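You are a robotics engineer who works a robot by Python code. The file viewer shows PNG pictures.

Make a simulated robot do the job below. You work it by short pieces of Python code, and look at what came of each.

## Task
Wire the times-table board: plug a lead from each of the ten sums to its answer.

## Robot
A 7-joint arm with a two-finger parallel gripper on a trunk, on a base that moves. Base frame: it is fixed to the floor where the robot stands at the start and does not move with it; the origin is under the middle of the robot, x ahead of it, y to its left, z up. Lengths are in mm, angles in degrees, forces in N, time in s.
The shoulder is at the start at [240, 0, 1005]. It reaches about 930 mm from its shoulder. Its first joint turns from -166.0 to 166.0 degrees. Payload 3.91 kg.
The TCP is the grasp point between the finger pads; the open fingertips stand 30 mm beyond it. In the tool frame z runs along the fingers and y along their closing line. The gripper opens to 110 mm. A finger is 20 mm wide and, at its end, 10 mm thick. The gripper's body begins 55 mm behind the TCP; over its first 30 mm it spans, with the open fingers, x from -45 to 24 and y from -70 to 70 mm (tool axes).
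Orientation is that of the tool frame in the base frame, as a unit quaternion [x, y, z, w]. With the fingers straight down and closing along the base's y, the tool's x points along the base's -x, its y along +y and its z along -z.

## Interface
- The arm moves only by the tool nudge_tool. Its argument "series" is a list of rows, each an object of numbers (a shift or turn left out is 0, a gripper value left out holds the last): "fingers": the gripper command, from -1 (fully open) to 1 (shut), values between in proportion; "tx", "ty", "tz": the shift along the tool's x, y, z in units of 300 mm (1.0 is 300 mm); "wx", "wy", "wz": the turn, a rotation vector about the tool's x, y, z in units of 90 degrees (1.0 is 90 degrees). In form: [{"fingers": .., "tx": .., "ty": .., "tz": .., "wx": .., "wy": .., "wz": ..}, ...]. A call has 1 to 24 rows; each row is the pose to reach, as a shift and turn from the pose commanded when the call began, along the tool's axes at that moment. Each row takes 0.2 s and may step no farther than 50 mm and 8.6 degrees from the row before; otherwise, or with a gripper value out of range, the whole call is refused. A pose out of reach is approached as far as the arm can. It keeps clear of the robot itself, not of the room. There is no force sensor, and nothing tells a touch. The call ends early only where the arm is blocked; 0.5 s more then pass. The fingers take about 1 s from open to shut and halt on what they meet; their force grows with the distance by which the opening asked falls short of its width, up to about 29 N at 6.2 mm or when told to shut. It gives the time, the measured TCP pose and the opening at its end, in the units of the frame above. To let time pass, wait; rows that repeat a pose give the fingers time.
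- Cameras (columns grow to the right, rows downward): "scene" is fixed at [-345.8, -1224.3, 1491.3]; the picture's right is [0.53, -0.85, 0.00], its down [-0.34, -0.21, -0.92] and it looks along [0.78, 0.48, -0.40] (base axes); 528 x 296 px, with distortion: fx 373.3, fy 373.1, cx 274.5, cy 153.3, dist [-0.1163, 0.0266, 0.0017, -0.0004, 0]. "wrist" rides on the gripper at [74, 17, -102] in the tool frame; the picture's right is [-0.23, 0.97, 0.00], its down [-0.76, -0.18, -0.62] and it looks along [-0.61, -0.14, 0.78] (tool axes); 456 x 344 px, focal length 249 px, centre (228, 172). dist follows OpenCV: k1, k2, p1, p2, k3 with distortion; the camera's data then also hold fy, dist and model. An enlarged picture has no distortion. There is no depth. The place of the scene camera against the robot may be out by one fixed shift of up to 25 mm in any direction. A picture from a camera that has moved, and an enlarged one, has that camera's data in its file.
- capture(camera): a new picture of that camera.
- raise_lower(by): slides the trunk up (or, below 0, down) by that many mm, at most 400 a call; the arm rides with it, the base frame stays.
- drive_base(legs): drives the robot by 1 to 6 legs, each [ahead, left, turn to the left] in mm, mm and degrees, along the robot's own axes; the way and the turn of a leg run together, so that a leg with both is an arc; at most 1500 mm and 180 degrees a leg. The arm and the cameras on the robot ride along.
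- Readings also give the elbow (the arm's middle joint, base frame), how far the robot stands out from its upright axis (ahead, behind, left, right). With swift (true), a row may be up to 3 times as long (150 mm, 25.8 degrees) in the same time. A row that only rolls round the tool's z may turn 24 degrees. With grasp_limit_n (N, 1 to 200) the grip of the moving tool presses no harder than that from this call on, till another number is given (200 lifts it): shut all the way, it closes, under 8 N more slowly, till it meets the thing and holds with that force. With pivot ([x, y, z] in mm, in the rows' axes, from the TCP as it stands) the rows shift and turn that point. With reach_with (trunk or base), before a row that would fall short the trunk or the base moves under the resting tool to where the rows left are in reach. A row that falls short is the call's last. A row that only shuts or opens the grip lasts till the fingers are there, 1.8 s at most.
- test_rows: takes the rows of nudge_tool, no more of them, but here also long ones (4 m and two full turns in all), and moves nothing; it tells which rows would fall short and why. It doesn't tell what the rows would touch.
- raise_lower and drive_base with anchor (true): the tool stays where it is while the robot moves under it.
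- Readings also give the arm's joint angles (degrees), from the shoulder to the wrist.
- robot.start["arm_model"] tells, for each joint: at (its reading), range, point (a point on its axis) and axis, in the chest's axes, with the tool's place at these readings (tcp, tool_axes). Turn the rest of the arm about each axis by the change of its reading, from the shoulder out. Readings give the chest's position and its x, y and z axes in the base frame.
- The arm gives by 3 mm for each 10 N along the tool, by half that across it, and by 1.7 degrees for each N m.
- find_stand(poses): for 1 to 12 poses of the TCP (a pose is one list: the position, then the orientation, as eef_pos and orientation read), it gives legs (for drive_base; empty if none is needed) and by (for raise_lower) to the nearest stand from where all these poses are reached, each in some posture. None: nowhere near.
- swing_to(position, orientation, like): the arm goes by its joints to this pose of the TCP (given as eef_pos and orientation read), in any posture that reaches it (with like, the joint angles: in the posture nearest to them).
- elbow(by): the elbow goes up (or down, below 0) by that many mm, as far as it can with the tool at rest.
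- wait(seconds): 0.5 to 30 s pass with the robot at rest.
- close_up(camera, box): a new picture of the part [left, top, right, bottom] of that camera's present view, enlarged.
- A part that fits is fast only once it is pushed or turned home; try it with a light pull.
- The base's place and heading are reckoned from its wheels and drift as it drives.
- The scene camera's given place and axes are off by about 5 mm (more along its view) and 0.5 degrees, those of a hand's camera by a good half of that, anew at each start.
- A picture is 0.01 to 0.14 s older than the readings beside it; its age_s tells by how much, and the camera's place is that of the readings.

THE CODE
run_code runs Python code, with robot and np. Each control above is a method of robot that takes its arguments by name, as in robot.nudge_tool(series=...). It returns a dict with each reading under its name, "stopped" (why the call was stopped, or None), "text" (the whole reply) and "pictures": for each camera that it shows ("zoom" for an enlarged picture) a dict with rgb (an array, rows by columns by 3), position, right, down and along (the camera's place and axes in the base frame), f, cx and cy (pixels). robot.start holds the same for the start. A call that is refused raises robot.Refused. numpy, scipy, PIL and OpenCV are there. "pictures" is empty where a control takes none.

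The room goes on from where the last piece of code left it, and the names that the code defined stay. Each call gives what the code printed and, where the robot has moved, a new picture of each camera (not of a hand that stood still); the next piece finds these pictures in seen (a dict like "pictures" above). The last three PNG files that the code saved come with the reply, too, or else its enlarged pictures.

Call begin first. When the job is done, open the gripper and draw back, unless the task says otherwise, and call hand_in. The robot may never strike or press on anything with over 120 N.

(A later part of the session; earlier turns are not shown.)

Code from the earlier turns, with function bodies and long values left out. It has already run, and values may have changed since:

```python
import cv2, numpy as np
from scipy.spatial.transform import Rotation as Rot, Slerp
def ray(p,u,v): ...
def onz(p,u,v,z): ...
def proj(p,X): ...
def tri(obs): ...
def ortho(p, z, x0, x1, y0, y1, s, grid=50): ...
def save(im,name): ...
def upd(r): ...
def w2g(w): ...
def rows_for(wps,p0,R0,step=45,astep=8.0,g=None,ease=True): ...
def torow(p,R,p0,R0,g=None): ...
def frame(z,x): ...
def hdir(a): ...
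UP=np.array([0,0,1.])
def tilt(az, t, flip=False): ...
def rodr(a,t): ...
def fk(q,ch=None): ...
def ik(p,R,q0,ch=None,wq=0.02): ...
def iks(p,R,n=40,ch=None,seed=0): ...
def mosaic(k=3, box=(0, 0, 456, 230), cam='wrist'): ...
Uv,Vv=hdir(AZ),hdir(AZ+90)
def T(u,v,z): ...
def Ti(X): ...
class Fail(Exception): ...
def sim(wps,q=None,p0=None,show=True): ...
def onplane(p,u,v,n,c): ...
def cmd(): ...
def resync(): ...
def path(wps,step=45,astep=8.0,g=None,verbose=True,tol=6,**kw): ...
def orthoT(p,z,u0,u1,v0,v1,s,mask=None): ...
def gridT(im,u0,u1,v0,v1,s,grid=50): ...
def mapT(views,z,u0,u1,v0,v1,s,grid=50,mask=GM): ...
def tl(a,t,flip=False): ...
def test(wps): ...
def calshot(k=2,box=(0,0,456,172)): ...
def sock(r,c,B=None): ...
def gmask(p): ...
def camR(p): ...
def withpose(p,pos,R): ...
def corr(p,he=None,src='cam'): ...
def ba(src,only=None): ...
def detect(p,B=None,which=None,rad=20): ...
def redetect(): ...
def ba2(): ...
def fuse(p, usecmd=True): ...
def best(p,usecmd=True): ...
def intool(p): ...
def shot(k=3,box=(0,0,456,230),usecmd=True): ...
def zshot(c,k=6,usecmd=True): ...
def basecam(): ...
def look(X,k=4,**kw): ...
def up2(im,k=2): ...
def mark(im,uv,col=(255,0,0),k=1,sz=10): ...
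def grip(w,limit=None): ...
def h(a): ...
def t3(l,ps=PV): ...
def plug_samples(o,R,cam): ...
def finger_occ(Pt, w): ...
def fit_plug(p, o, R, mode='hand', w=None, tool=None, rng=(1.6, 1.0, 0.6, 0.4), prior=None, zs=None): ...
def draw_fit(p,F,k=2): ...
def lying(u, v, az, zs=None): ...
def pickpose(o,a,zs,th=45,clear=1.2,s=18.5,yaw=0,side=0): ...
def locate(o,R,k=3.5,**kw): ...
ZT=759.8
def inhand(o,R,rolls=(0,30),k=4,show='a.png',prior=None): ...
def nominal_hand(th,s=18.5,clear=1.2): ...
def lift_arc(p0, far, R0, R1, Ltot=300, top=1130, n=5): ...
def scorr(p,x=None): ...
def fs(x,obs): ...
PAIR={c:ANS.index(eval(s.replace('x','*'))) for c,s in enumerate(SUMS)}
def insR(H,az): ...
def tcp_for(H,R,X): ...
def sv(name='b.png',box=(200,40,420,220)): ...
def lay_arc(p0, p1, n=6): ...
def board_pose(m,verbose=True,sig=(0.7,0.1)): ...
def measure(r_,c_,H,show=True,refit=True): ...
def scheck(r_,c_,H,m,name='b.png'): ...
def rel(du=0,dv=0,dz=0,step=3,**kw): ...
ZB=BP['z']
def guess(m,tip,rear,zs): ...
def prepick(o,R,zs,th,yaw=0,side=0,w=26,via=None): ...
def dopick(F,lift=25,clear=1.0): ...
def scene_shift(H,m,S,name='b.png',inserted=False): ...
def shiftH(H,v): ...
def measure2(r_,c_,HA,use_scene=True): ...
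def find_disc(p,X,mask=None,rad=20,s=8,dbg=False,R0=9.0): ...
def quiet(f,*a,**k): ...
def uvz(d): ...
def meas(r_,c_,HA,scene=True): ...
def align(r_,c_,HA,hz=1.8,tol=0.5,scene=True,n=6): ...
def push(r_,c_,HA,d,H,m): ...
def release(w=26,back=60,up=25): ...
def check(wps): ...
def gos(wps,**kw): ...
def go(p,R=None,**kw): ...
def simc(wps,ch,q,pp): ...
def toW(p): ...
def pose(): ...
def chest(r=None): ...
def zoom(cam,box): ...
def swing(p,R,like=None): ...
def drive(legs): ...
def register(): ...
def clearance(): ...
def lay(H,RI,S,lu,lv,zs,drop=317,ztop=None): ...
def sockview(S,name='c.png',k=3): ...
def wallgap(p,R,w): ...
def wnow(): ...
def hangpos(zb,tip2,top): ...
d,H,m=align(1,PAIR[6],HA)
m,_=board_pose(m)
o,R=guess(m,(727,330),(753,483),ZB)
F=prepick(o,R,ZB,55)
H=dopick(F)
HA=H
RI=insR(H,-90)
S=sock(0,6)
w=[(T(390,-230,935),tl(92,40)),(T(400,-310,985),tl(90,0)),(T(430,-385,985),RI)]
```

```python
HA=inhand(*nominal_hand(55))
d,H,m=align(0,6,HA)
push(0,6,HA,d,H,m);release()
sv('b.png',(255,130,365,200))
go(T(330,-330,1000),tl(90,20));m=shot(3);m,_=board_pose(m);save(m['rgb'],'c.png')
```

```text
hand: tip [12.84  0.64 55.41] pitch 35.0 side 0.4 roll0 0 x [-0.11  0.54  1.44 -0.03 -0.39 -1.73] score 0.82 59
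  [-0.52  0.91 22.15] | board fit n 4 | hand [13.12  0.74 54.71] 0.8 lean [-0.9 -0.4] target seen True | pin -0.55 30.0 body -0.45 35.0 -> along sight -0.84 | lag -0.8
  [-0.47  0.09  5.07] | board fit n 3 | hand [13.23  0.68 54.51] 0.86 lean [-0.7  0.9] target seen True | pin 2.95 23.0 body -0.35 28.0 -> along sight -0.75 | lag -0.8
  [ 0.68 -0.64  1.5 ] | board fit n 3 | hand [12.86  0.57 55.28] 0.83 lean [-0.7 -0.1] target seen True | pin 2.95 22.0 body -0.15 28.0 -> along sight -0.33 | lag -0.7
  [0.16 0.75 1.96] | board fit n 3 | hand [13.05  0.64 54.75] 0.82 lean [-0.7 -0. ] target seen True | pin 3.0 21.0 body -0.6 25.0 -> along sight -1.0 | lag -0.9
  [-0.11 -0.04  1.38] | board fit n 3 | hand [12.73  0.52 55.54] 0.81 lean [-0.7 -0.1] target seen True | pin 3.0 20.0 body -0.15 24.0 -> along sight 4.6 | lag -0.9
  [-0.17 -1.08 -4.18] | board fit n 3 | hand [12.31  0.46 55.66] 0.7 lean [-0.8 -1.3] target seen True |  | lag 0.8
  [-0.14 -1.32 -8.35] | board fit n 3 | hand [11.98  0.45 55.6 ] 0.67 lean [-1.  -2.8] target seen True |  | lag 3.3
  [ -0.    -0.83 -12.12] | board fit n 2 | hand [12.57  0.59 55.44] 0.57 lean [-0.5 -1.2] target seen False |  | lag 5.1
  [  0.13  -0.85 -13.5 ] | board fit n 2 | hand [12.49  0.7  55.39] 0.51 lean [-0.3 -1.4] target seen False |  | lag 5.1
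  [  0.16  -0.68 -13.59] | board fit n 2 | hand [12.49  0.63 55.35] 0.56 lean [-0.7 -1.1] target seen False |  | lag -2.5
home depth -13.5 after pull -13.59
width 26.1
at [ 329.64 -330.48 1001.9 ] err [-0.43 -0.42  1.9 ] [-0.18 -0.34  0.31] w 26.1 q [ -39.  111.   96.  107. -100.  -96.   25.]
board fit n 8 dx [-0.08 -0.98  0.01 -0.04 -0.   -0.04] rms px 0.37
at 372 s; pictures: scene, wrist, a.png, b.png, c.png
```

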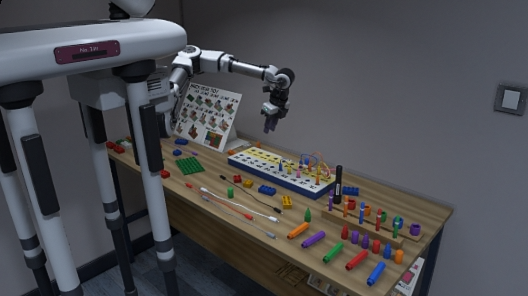

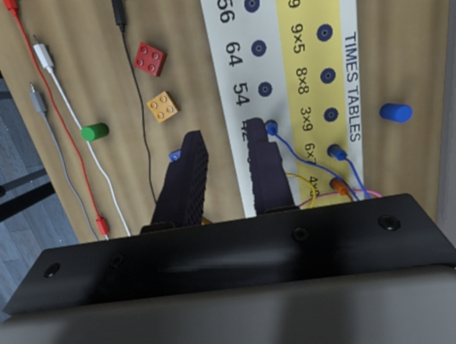

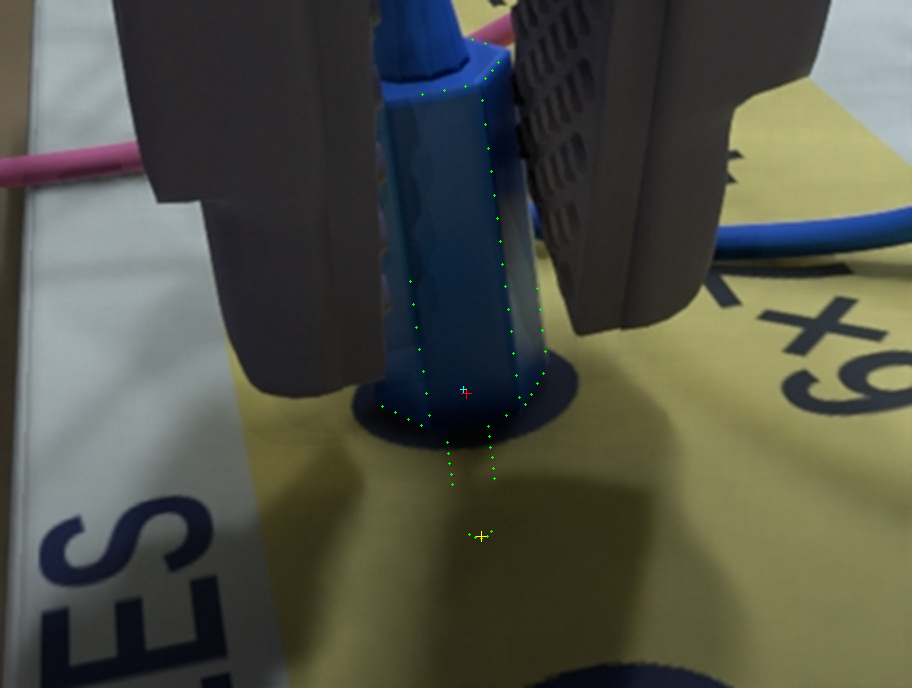

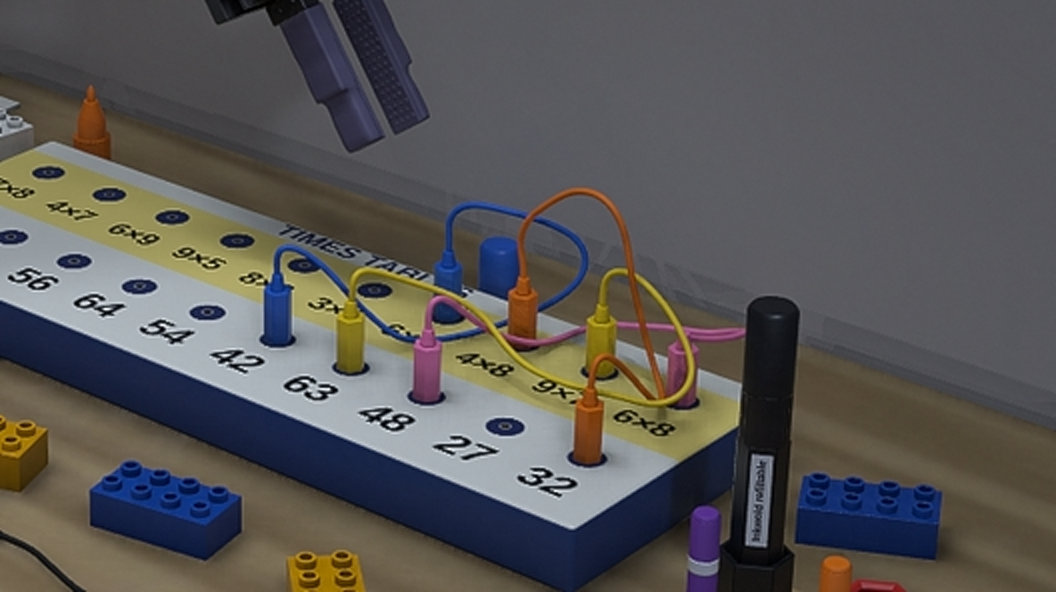

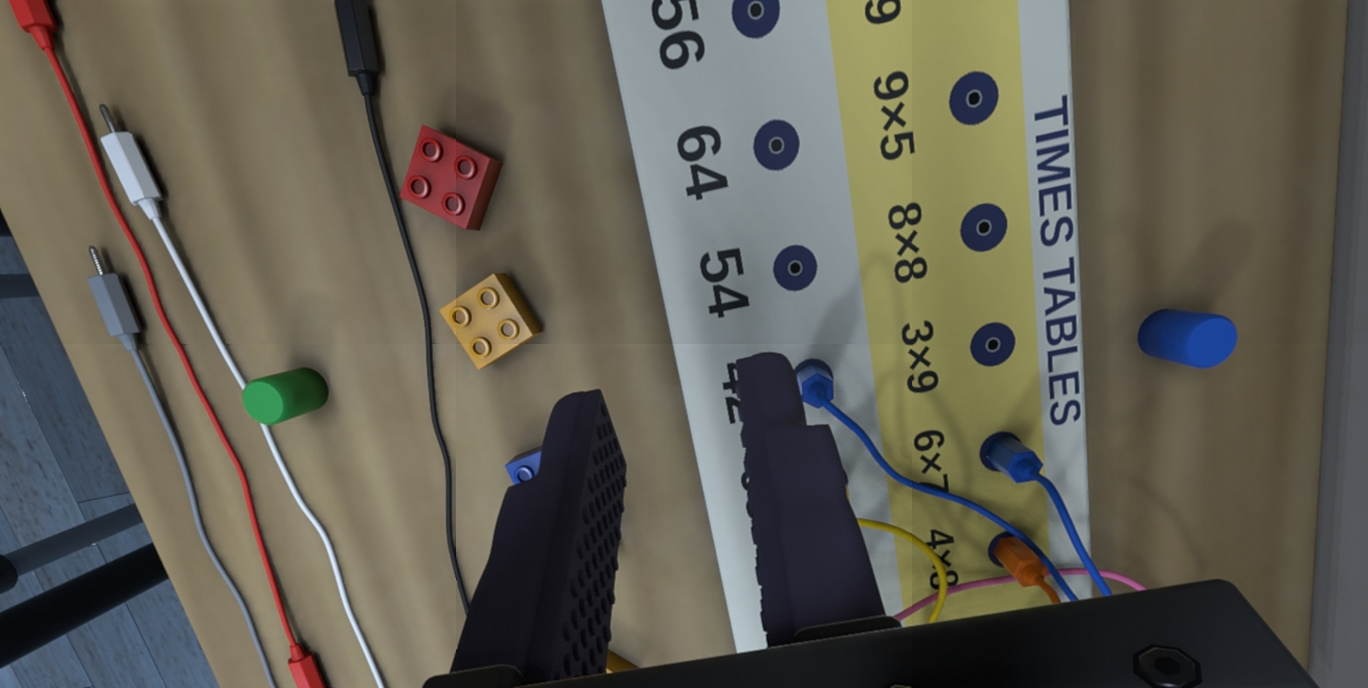

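```python
def press(r_,c_,HA,z0,start=(13,18.3,20,21.5,23)):
    prev=None
    for depth in start:
        p=cmd()[0];p[2]=z0-depth;go(p,step=2,verbose=False,tol=14)
        d,H,m=meas(r_,c_,HA,False);zt=m['tool'][0][2]
        if prev is not None and depth>19 and d[2]<-12.6 and prev-zt<0.45: break
        prev=zt
    else:
        raise Fail('not home')
    dh=d[2];zh=z0+dh
    p=cmd()[0];p[2]=zh+1.3;go(p,step=2,verbose=False,tol=14)
    d,H,m=meas(r_,c_,HA,False)
    print('home depth',round(dh,2),'after pull',round(d[2],2),'hand rose',round(m['tool'][0][2]-zt,2))
    if d[2]>dh+0.7: raise Fail('came up at the pull')
    p[2]=zh-0.8;go(p,step=3,verbose=False,tol=14)
def push(r_,c_,HA,d,H,m):
    z0=cmd()[0][2]-d[2]
    go(cmd()[0]-np.r_[d[:2]*0.6,d[2]+6],step=2,verbose=False,tol=12)
    d,H,m=meas(r_,c_,HA,False)
    if d[2]>-2.6: raise Fail('pin did not enter')
    press(r_,c_,HA,z0)
S=sock(0,6);Hn=shiftH(HA,np.array([0.2,-0.3,-0.8]));pe=tcp_for(Hn,RI,S-UP*13.5);zt_=RI.apply([0,0,1.])
gos([(T(420,-330,980),RI),(pe-zt_*60+UP*25,RI)]);gos([(pe-zt_*25,RI),(pe,RI)],step=8)
m=shot(3,(0,0,456,114.6));m,_=board_pose(m);e=m['tool'][0]-pe;print(e)
go(cmd()[0]-e*0.8,step=2);save(up2(zshot((228,135),4)['rgb'])[::-1,::-1],'c.png')
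```

```text
at [ 444.8  -346.01  908.2 ] err [-1.68 -3.16  0.55] [-0.03  0.07 -0.25] w 26.1 q [ -45.   80.   86.   81. -110.  -74.   60.]
at [ 444.79 -377.2   833.2 ] err [-0.08  0.37 -0.67] [-0.01 -0.01  0.03] w 26.1 q [ -42.   74.   90.   78. -106.  -68.   61.]
board fit n 2 dx [-0.84 -0.   -0.12 -0.01 -0.03 -0.01] rms px 0.07
[-0.73 -0.15 -0.21]
at [ 446.35 -378.07  835.  ] err [ 0.74 -0.85  0.96] [-0.01 -0.01  0.03] w 26.1 q [ -42.   74.   90.   78. -106.  -68.   61.]
at 377 s; pictures: scene, wrist, c.png
```

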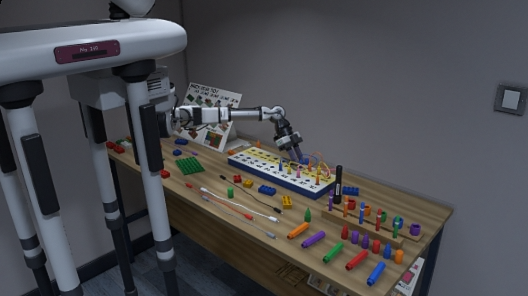

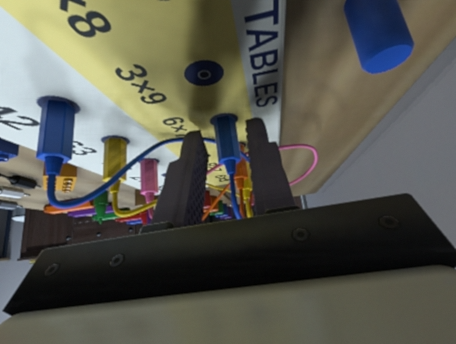

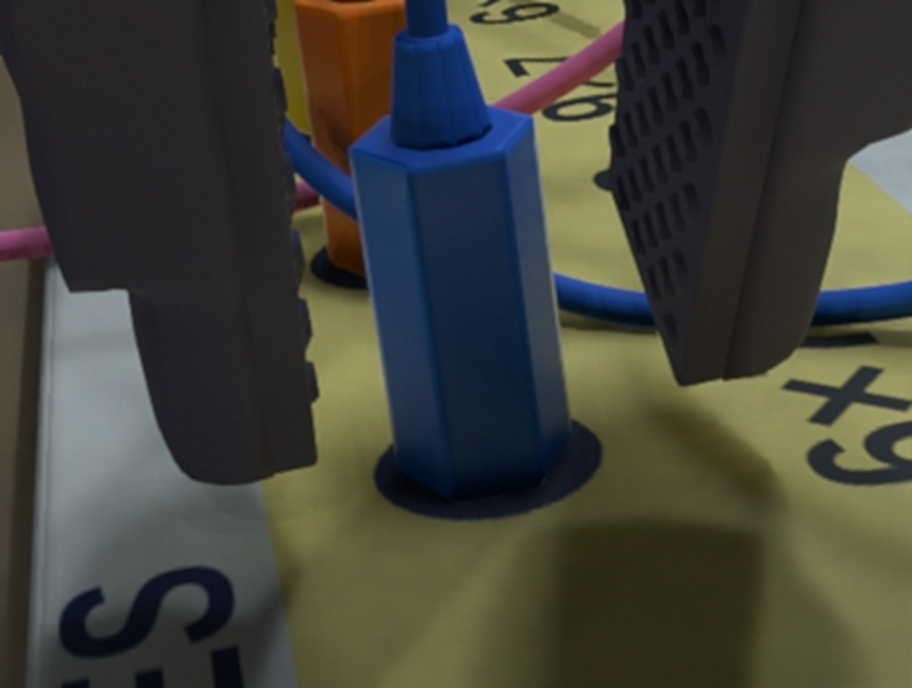

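```python
grip(0);d,H,m=meas(0,6,Hn,False);z0=cmd()[0][2]-d[2]
press(0,6,Hn,z0,start=(18.3,20,21.5,23));release()
go(T(260,-260,980),tl(90,30));m=shot(3);m,_=board_pose(m);save(m['rgb'],'c.png')
```

```text
width 12.8
  [  0.16  -0.79 -13.59] | board fit n 2 | hand [13.16  0.39 54.58] 0.56 lean [-1.  -1.2] target seen False |  | lag -0.2
  [  0.06  -1.   -13.85] | board fit n 2 | hand [13.17  0.42 54.62] 0.53 lean [-0.8 -1.3] target seen False |  | lag 4.2
  [ -0.05  -0.98 -14.03] | board fit n 2 | hand [13.2   0.3  54.64] 0.55 lean [-1.  -1.3] target seen False |  | lag 5.7
  [  0.17  -0.76 -13.73] | board fit n 2 | hand [13.19  0.41 54.59] 0.56 lean [-1.  -0.9] target seen False |  | lag -1.2
home depth -14.03 after pull -13.73 hand rose 0.42
width 25.9
at [ 259.83 -260.06  980.  ] err [-0.18 -0.03  0.  ] [-0.09 -0.23 -0.11] w 25.9 q [-49. 114.  99. 123. -96. -98.  20.]
board fit n 10 dx [-0.6  -0.29  0.64  0.03 -0.01 -0.08] rms px 0.11
at 387 s; pictures: scene, wrist, a.png, c.png
```

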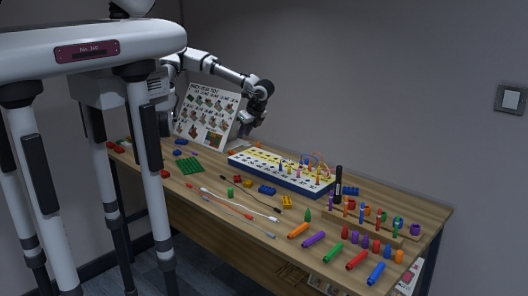

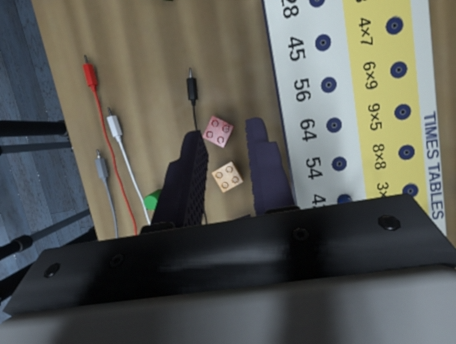

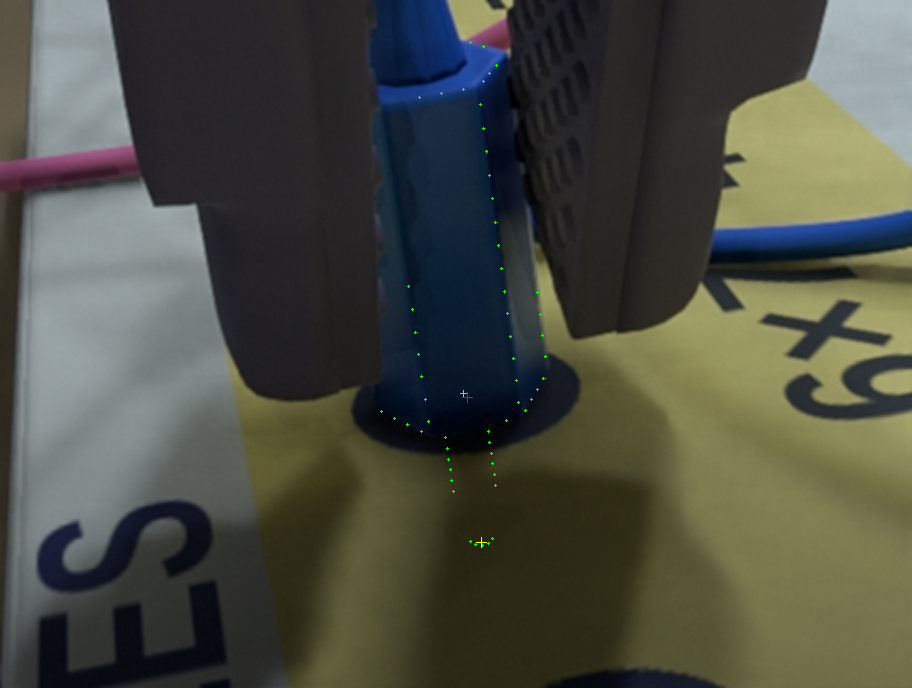

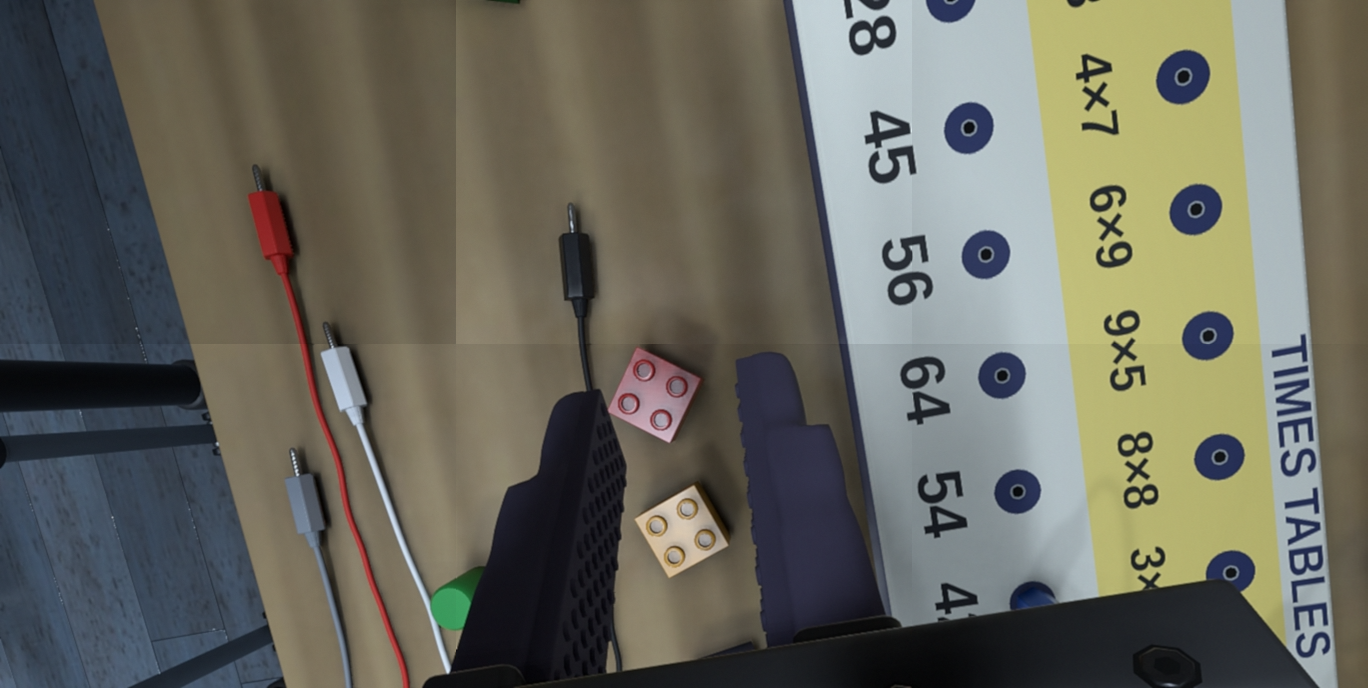

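```python
o,R=guess(m,(571,203),(581,317),ZT)
F=prepick(o,R,ZT,46);clearance()
```

```text
guess [ 208.35 -145.65  766.04] 82.3 len 49.3
plug tip [ 208.03 -144.19  766.02] az 83.0 x [ 0.07  1.45  0.02 -0.17 -0.02  0.68] score 0.75 103
axis clearance: marker 357 card 326 wall 403 elbow [ 141.  -63. 1184.]
at 390 s; pictures: scene, wrist, a.png
```

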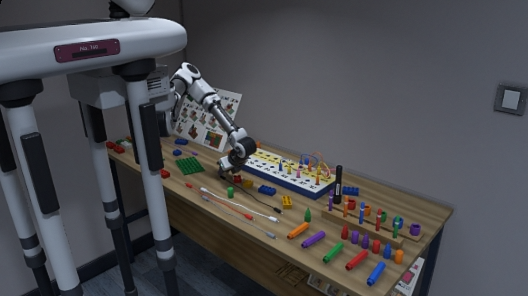

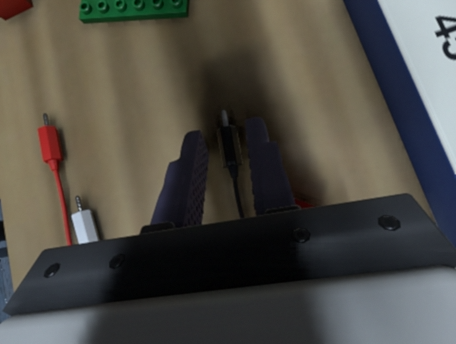

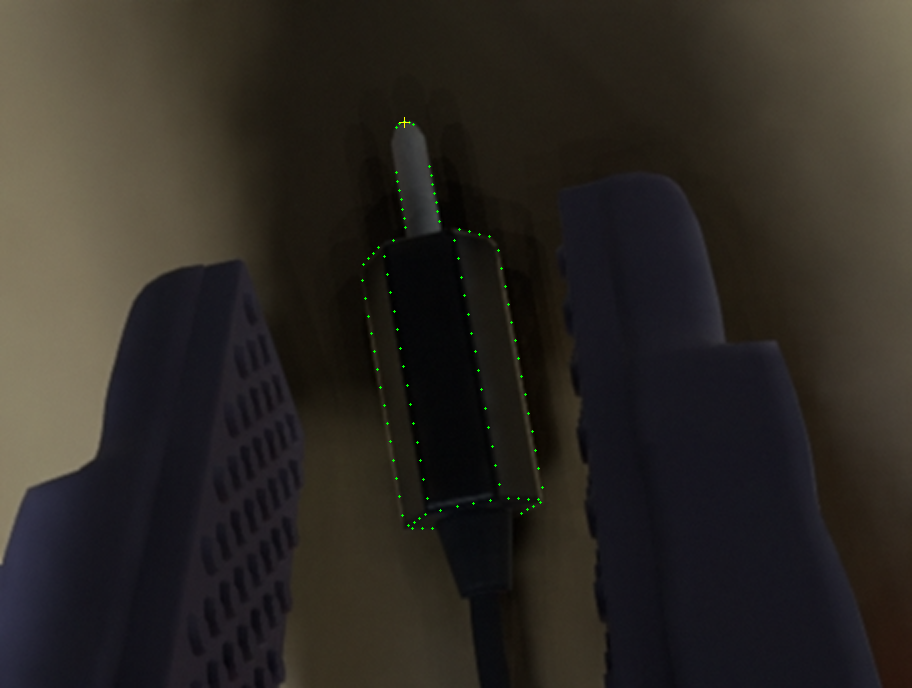

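```python
H=dopick(F);HA=H
Rt2=Rot.from_rotvec(Vv*np.radians(-20))*tl(90,-5)
w=lift_arc(cmd()[0],T(160,-480,765),cmd()[1],Rt2,top=1090)+[(T(165,-465,1170),Rt2)]
sim(w);gos(w,step=24);sv('b.png',(200,60,400,250))
RI=insR(H,0)
w=[(T(200,-430,1215),Rt2),(T(290,-300,1215),tl(140,-35)),(T(343,-210,1190),RI),(T(347,-190,1168),RI)]
sim(w);gos(w[:3],step=25,astep=6);gos(w[3:],step=10);upd(robot.wait(seconds=1.5));zb=sv('c.png',(180,30,400,200))
```

```text
plug tip [ 208.89 -143.91  767.18] az 82.7 x [ 0.84  0.15  1.32 -0.5   0.51 -0.25] score 0.92 103
corner above surface -0.44 tip in tool [17.68  0.74 49.3 ]
width 12.6
at [ 202.5  -190.39  814.9 ] err [0.87 0.27 1.12] [-0.12 -0.04 -0.04] w 12.6 q [-42. 102. 130. 130. -66. -98.   7.]
hand: tip [17.64  0.38 49.5 ] pitch 44.0 side -0.0 roll0 0 x [ 1.22  0.39 -0.59 -0.04  0.04 -0.72] score 0.91 59
sim err 0.0 margin 5 [ -43.  116.   57.  130. -111.  -92.   -4.] elbow [ 108.  -90. 1308.]
at [ 165.2  -465.64 1170.9 ] err [ 0.1  -0.67  0.9 ] [-0.09  0.07 -0.01] w 12.6 q [ -39.  111.   56.  130. -108.  -98.   -6.]
sim err 0.0 margin 13 [-73.  91.  59. 124. -75. -86. -48.] elbow [ -12.   52. 1156.]
at [ 341.19 -209.37 1188.6 ] err [-1.69  0.9  -1.4 ] [-0.17 -0.38  0.08] w 12.6 q [-71.  94.  58. 124. -76. -87. -51.]
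at [ 345.37 -191.7  1167.6 ] err [-1.88 -1.42 -0.4 ] [-0.01 -0.29  0.01] w 12.6 q [-74.  91.  60. 124. -74. -86. -48.]
at 407 s; pictures: scene, wrist, a.png, b.png, c.png
```

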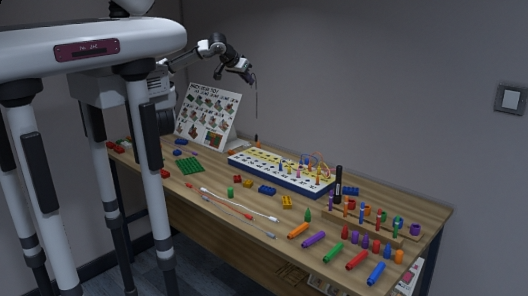

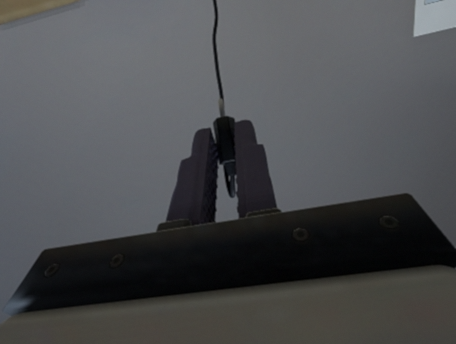

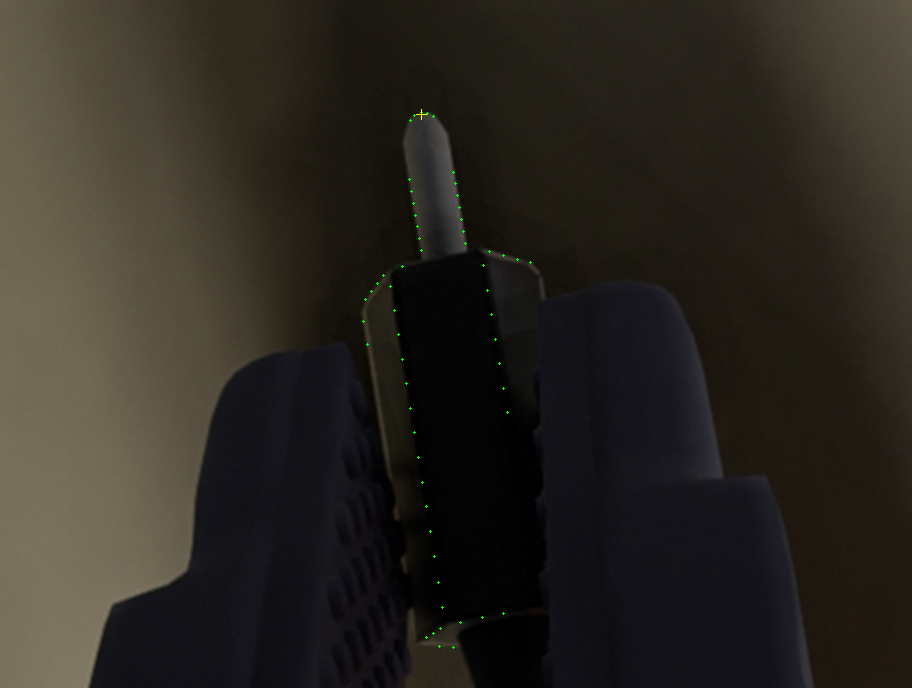

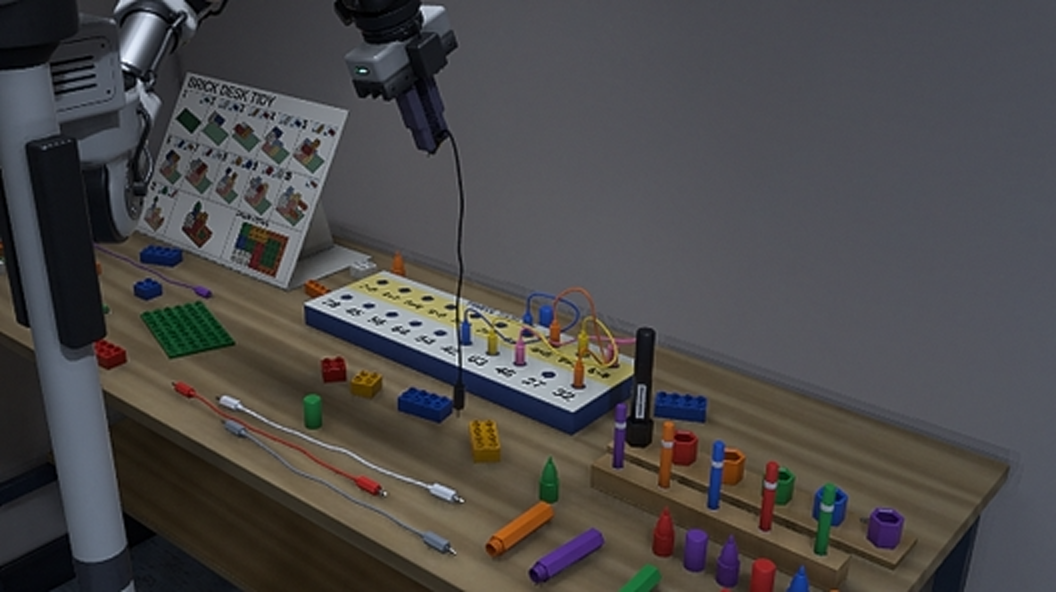

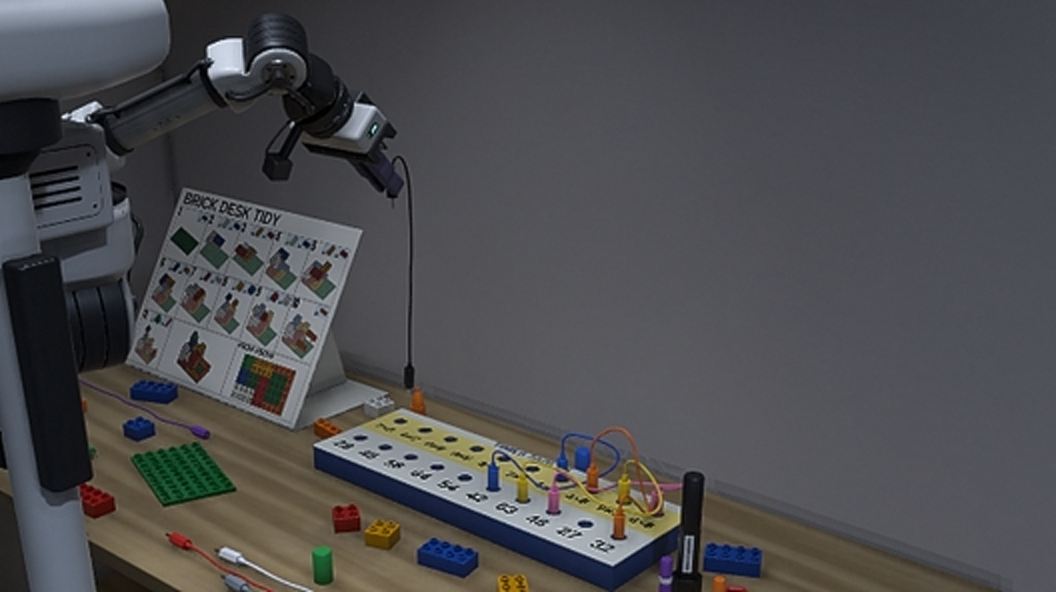

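```python
c=hangpos(zb,(409,396),215)
drop=float(np.clip(cmd()[0][2]-c[2],285,330));print(drop)
S=sock(1,PAIR[5]);lay(H,RI,S,347,-190,ZB,drop=drop-2);clearance();sv('b.png',(220,125,360,205));sockview(S)
```

```text
hanging tip about [ 394. -185.  868.]
300.3312100195226
at [ 346.27 -492.58  865.9 ] err [ 0.69 -0.23  0.67] [-0.01 -0.29  0.01] w 12.6 q [-30.  76. 102. 121. -28. -89. -93.]
axis clearance: marker 167 card 359 wall 292 elbow [ 176. -133. 1041.]
at 418 s; pictures: scene, wrist, b.png, c.png
```

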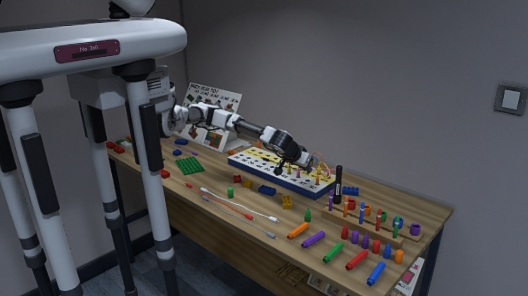

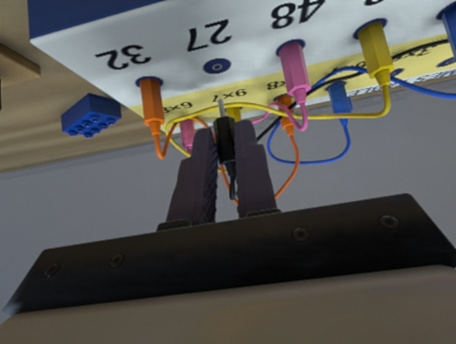

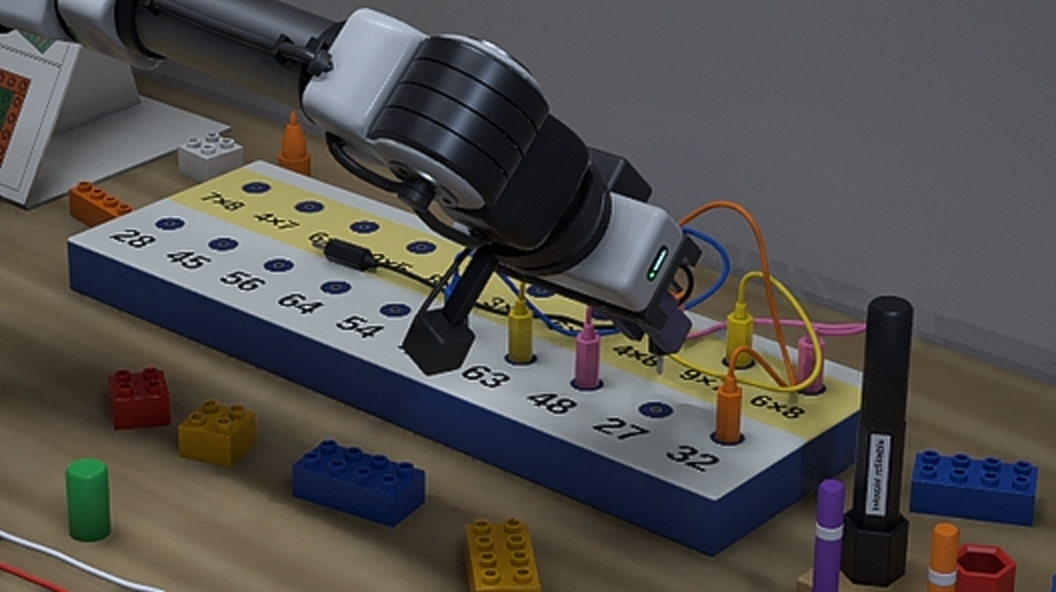

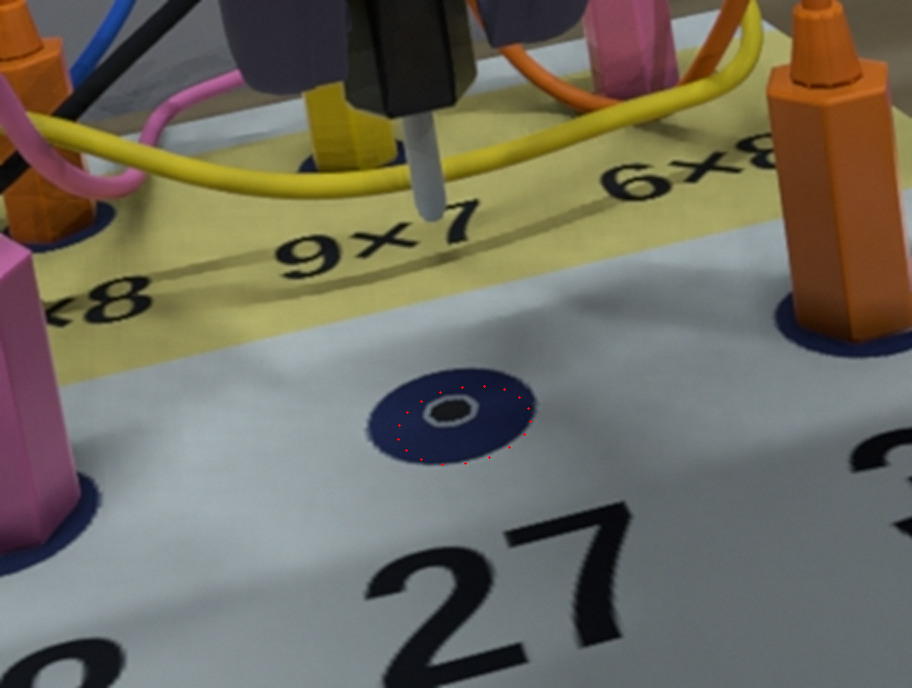

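```python
HA=inhand(*nominal_hand(46))
d,H,m=align(1,PAIR[5],HA)
print([(a,b) for a,b,_,_ in detect(m)]);save(m['rgb'][::-1,::-1],'c.png')
```

```text
hand: tip [17.27  0.36 50.47] pitch 46.1 side 0.3 roll0 0 x [ 0.48  0.29  0.75 -2.14 -0.25  0.34] score 0.79 59
  [-0.11 -1.56 21.91] | board fit n 7 | hand [17.44  0.4  50.07] 0.81 lean [-2.   0.3] target seen True | pin -0.25 44.0 body -0.95 31.0 -> along sight -0.4 | lag 0.1
  [0.15 0.16 4.46] | board fit n 6 | hand [17.37  0.36 50.16] 0.92 lean [-2.2  0.4] target seen True | pin -0.35 60.0 body -0.3 31.0 -> along sight -0.48 | lag -0.4
  [0.39 0.07 1.64] | board fit n 6 | hand [17.21  0.29 50.48] 0.85 lean [-1.4  0.1] target seen True | pin -0.25 54.0 body -1.35 31.0 -> along sight -0.4 | lag -0.5
[(0, 4), (0, 6), (1, 6), (1, 7), (1, 8), (1, 9)]
at 420 s; pictures: scene, wrist, a.png, b.png, c.png
```

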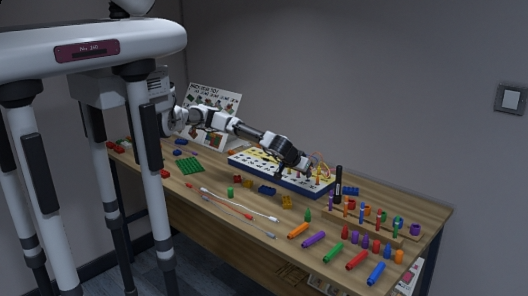

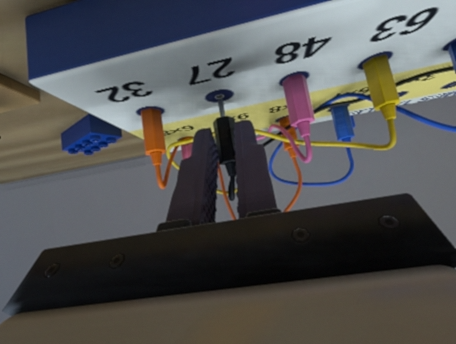

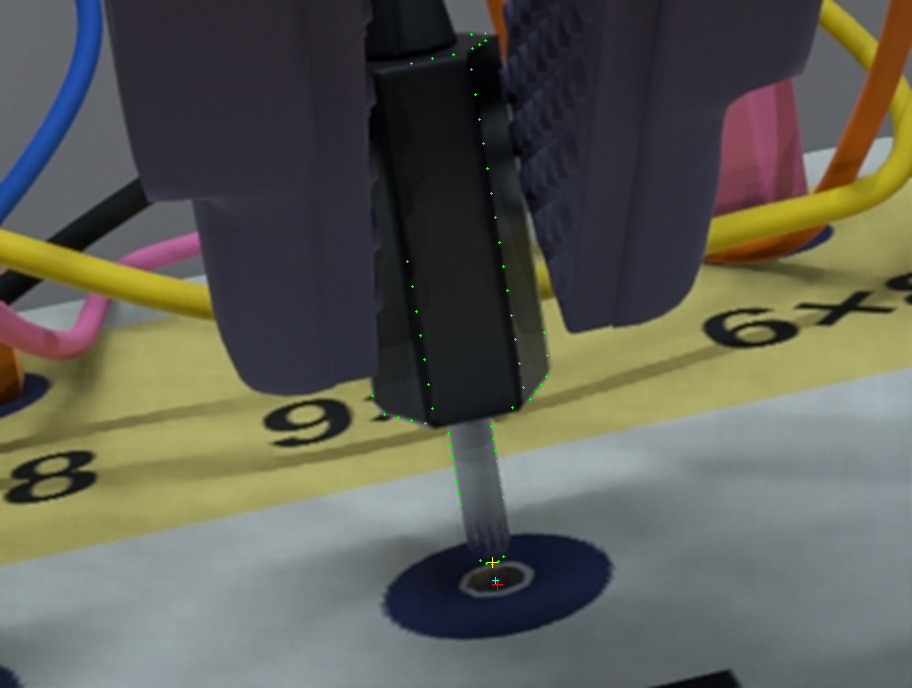

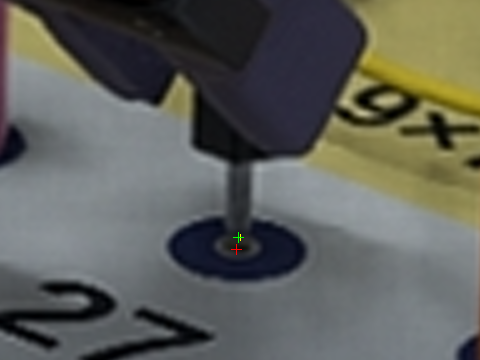

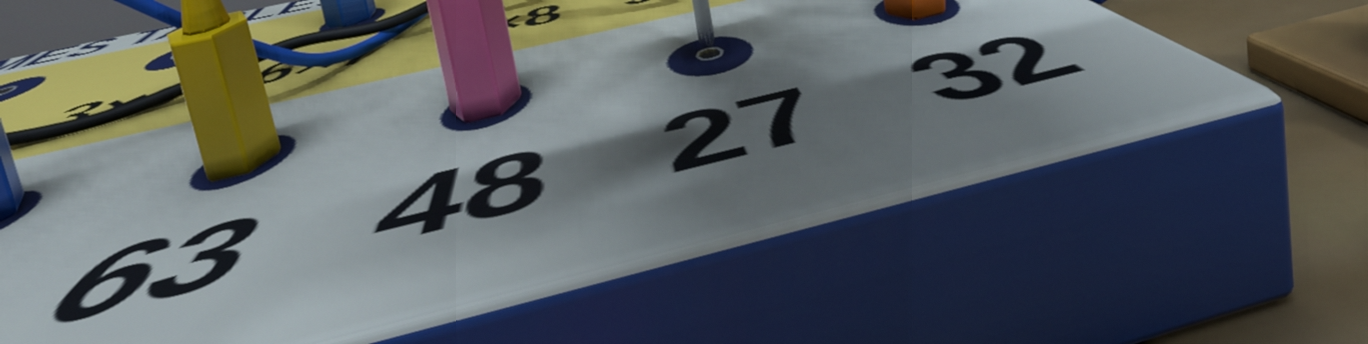

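```python
push(1,PAIR[5],HA,d,H,m);release(back=65,up=40)
w=[(T(310,-420,1020),tl(135,0)),(T(400,-280,915),tl(90,45))];sim(w);gos(w);clearance()
m=shot(3);m,_=board_pose(m);save(m['rgb'][:,300:1100],'c.png');sv('b.png',(235,125,365,200))
```

```text
[ 0.6  -0.03 -4.25] | board fit n 3 | hand [17.1   0.28 50.74] 0.81 lean [-1.3  0.2] target seen True |  | lag 1.4
  [ 0.13  0.07 -9.36] | board fit n 3 | hand [17.31  0.39 50.43] 0.6 lean [-1.6  0.4] target seen True |  | lag 3.1
  [  0.47   0.61 -14.  ] | board fit n 2 | hand [17.03  0.9  50.64] 0.47 lean [-0.4  1.6] target seen False |  | lag 3.8
  [  0.66   0.44 -14.1 ] | board fit n 2 | hand [16.92  0.73 50.75] 0.47 lean [-0.6  1.3] target seen False |  | lag 5.3
  [  0.39   0.31 -14.06] | board fit n 2 | hand [17.16  0.6  50.57] 0.51 lean [-1.6  1. ] target seen False |  | lag -1.6
home depth -14.1 after pull -14.06 hand rose 0.22
width 26.0
sim err 0.0 margin 0 [ -28.   95.  106.   90.  -73. -113.   32.] elbow [ 193. -144. 1154.]
at [ 398.57 -279.95  915.4 ] err [-1.41  0.28  0.4 ] [0.21 0.09 0.29] w 26.0 q [ -24.  103.  115.   89.  -82. -105.   30.]
axis clearance: marker 274 card 355 wall 201 elbow [ 193. -164. 1200.]
board fit n 10 dx [-0.48 -0.36 -0.55  0.06  0.   -0.03] rms px 0.14
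at 431 s; pictures: scene, wrist, a.png, c.png, b.png
```

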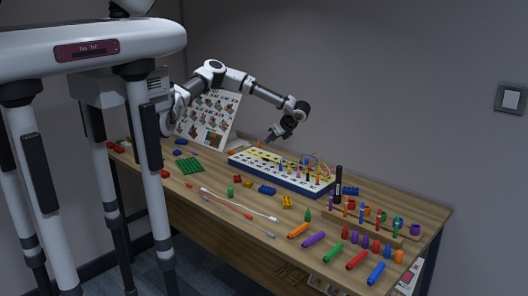

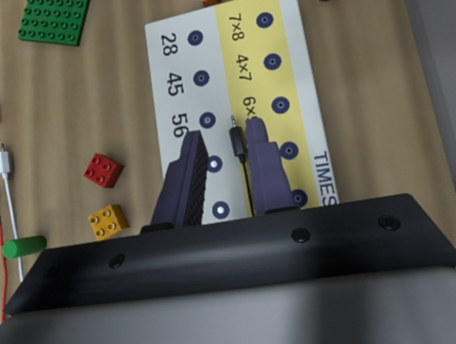

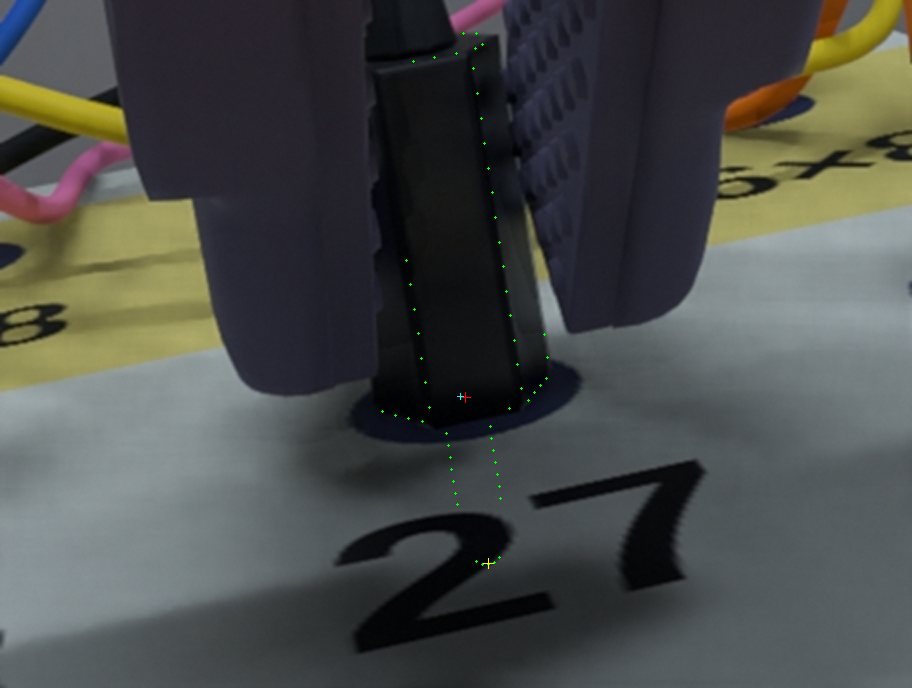

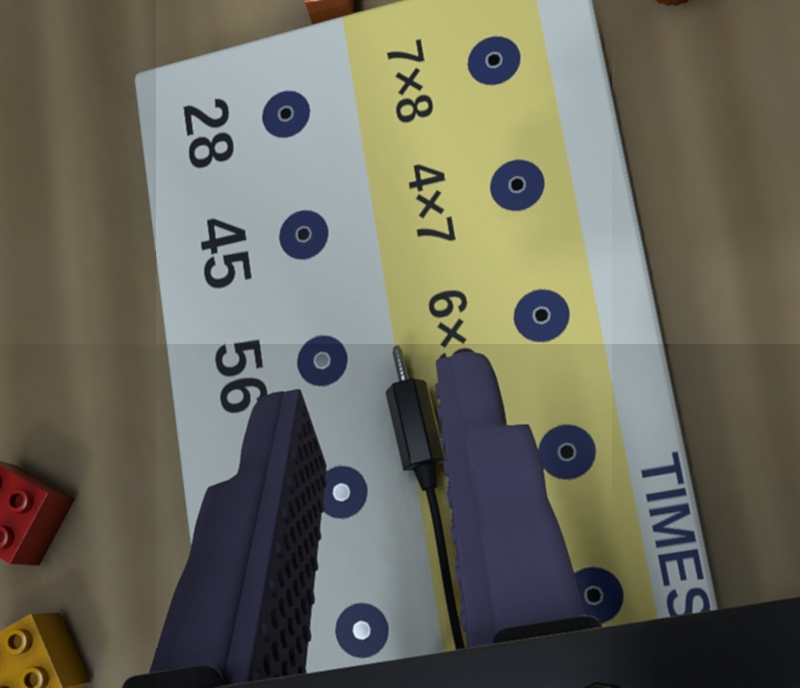

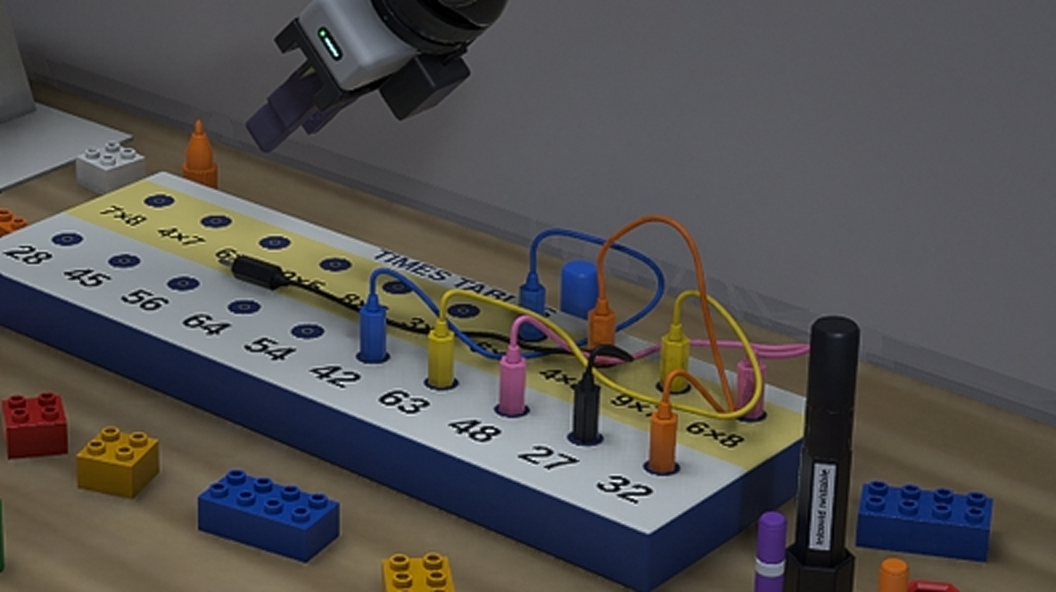

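```python
o,R=guess(m,(697,346),(729,488),ZB)
F=prepick(o,R,ZB,46)
assert F['score']>0.55
H=dopick(F);HA=H
RI=insR(H,-90);S=sock(0,5)
w=[(T(398,-300,930),tl(92,35)),(T(410,-330,960),tl(90,0)),(T(435,-335,950),RI)]
sim(w);gos(w,step=25,astep=6)
gos([(tcp_for(H,RI,S+UP*60+Uv*3-Vv*8),RI),(tcp_for(H,RI,S+UP*22),RI)],step=13);sv('b.png',(250,125,365,200));sockview(S)
```

```text
guess [ 397.22 -212.91  801.62] 92.9 len 49.3
plug tip [ 397.46 -211.68  801.62] az 93.9 x [ 0.66  1.15 -0.06  0.23 -0.02  0.93] score 0.87 103
plug tip [ 397.66 -212.27  801.27] az 93.7 x [ 0.06 -0.6  -0.56  0.85 -0.09 -0.17] score 0.89 103
corner above surface 1.85 tip in tool [16.41 -0.05 50.49]
width 13.1
at [ 400.32 -259.11  848.2 ] err [-0.18 -0.3  -0.31] [-0.16  0.09  0.01] w 13.1 q [ -24.   98.  119.   85.  -79. -102.   28.]
hand: tip [16.46  0.34 51.06] pitch 45.8 side 0.4 roll0 0 x [-0.27  0.23  1.28 -1.79 -0.52 -5.4 ] score 0.96 62
sim err 0.0 margin 12 [ -50.   75.   78.   84. -114.  -76.   61.] elbow [ 112.  -37. 1041.]
at [ 433.99 -334.67  951.  ] err [-0.95  0.48  1.  ] [-0.15  0.01  0.04] w 13.1 q [ -50.   76.   79.   84. -114.  -76.   61.]
at [ 445.07 -327.34  865.6 ] err [ 0.34 -0.8   0.83] [-0.12  0.04  0.12] w 13.1 q [ -49.   71.   83.   78. -112.  -73.   69.]
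at 442 s; pictures: scene, wrist, a.png, b.png, c.png
```

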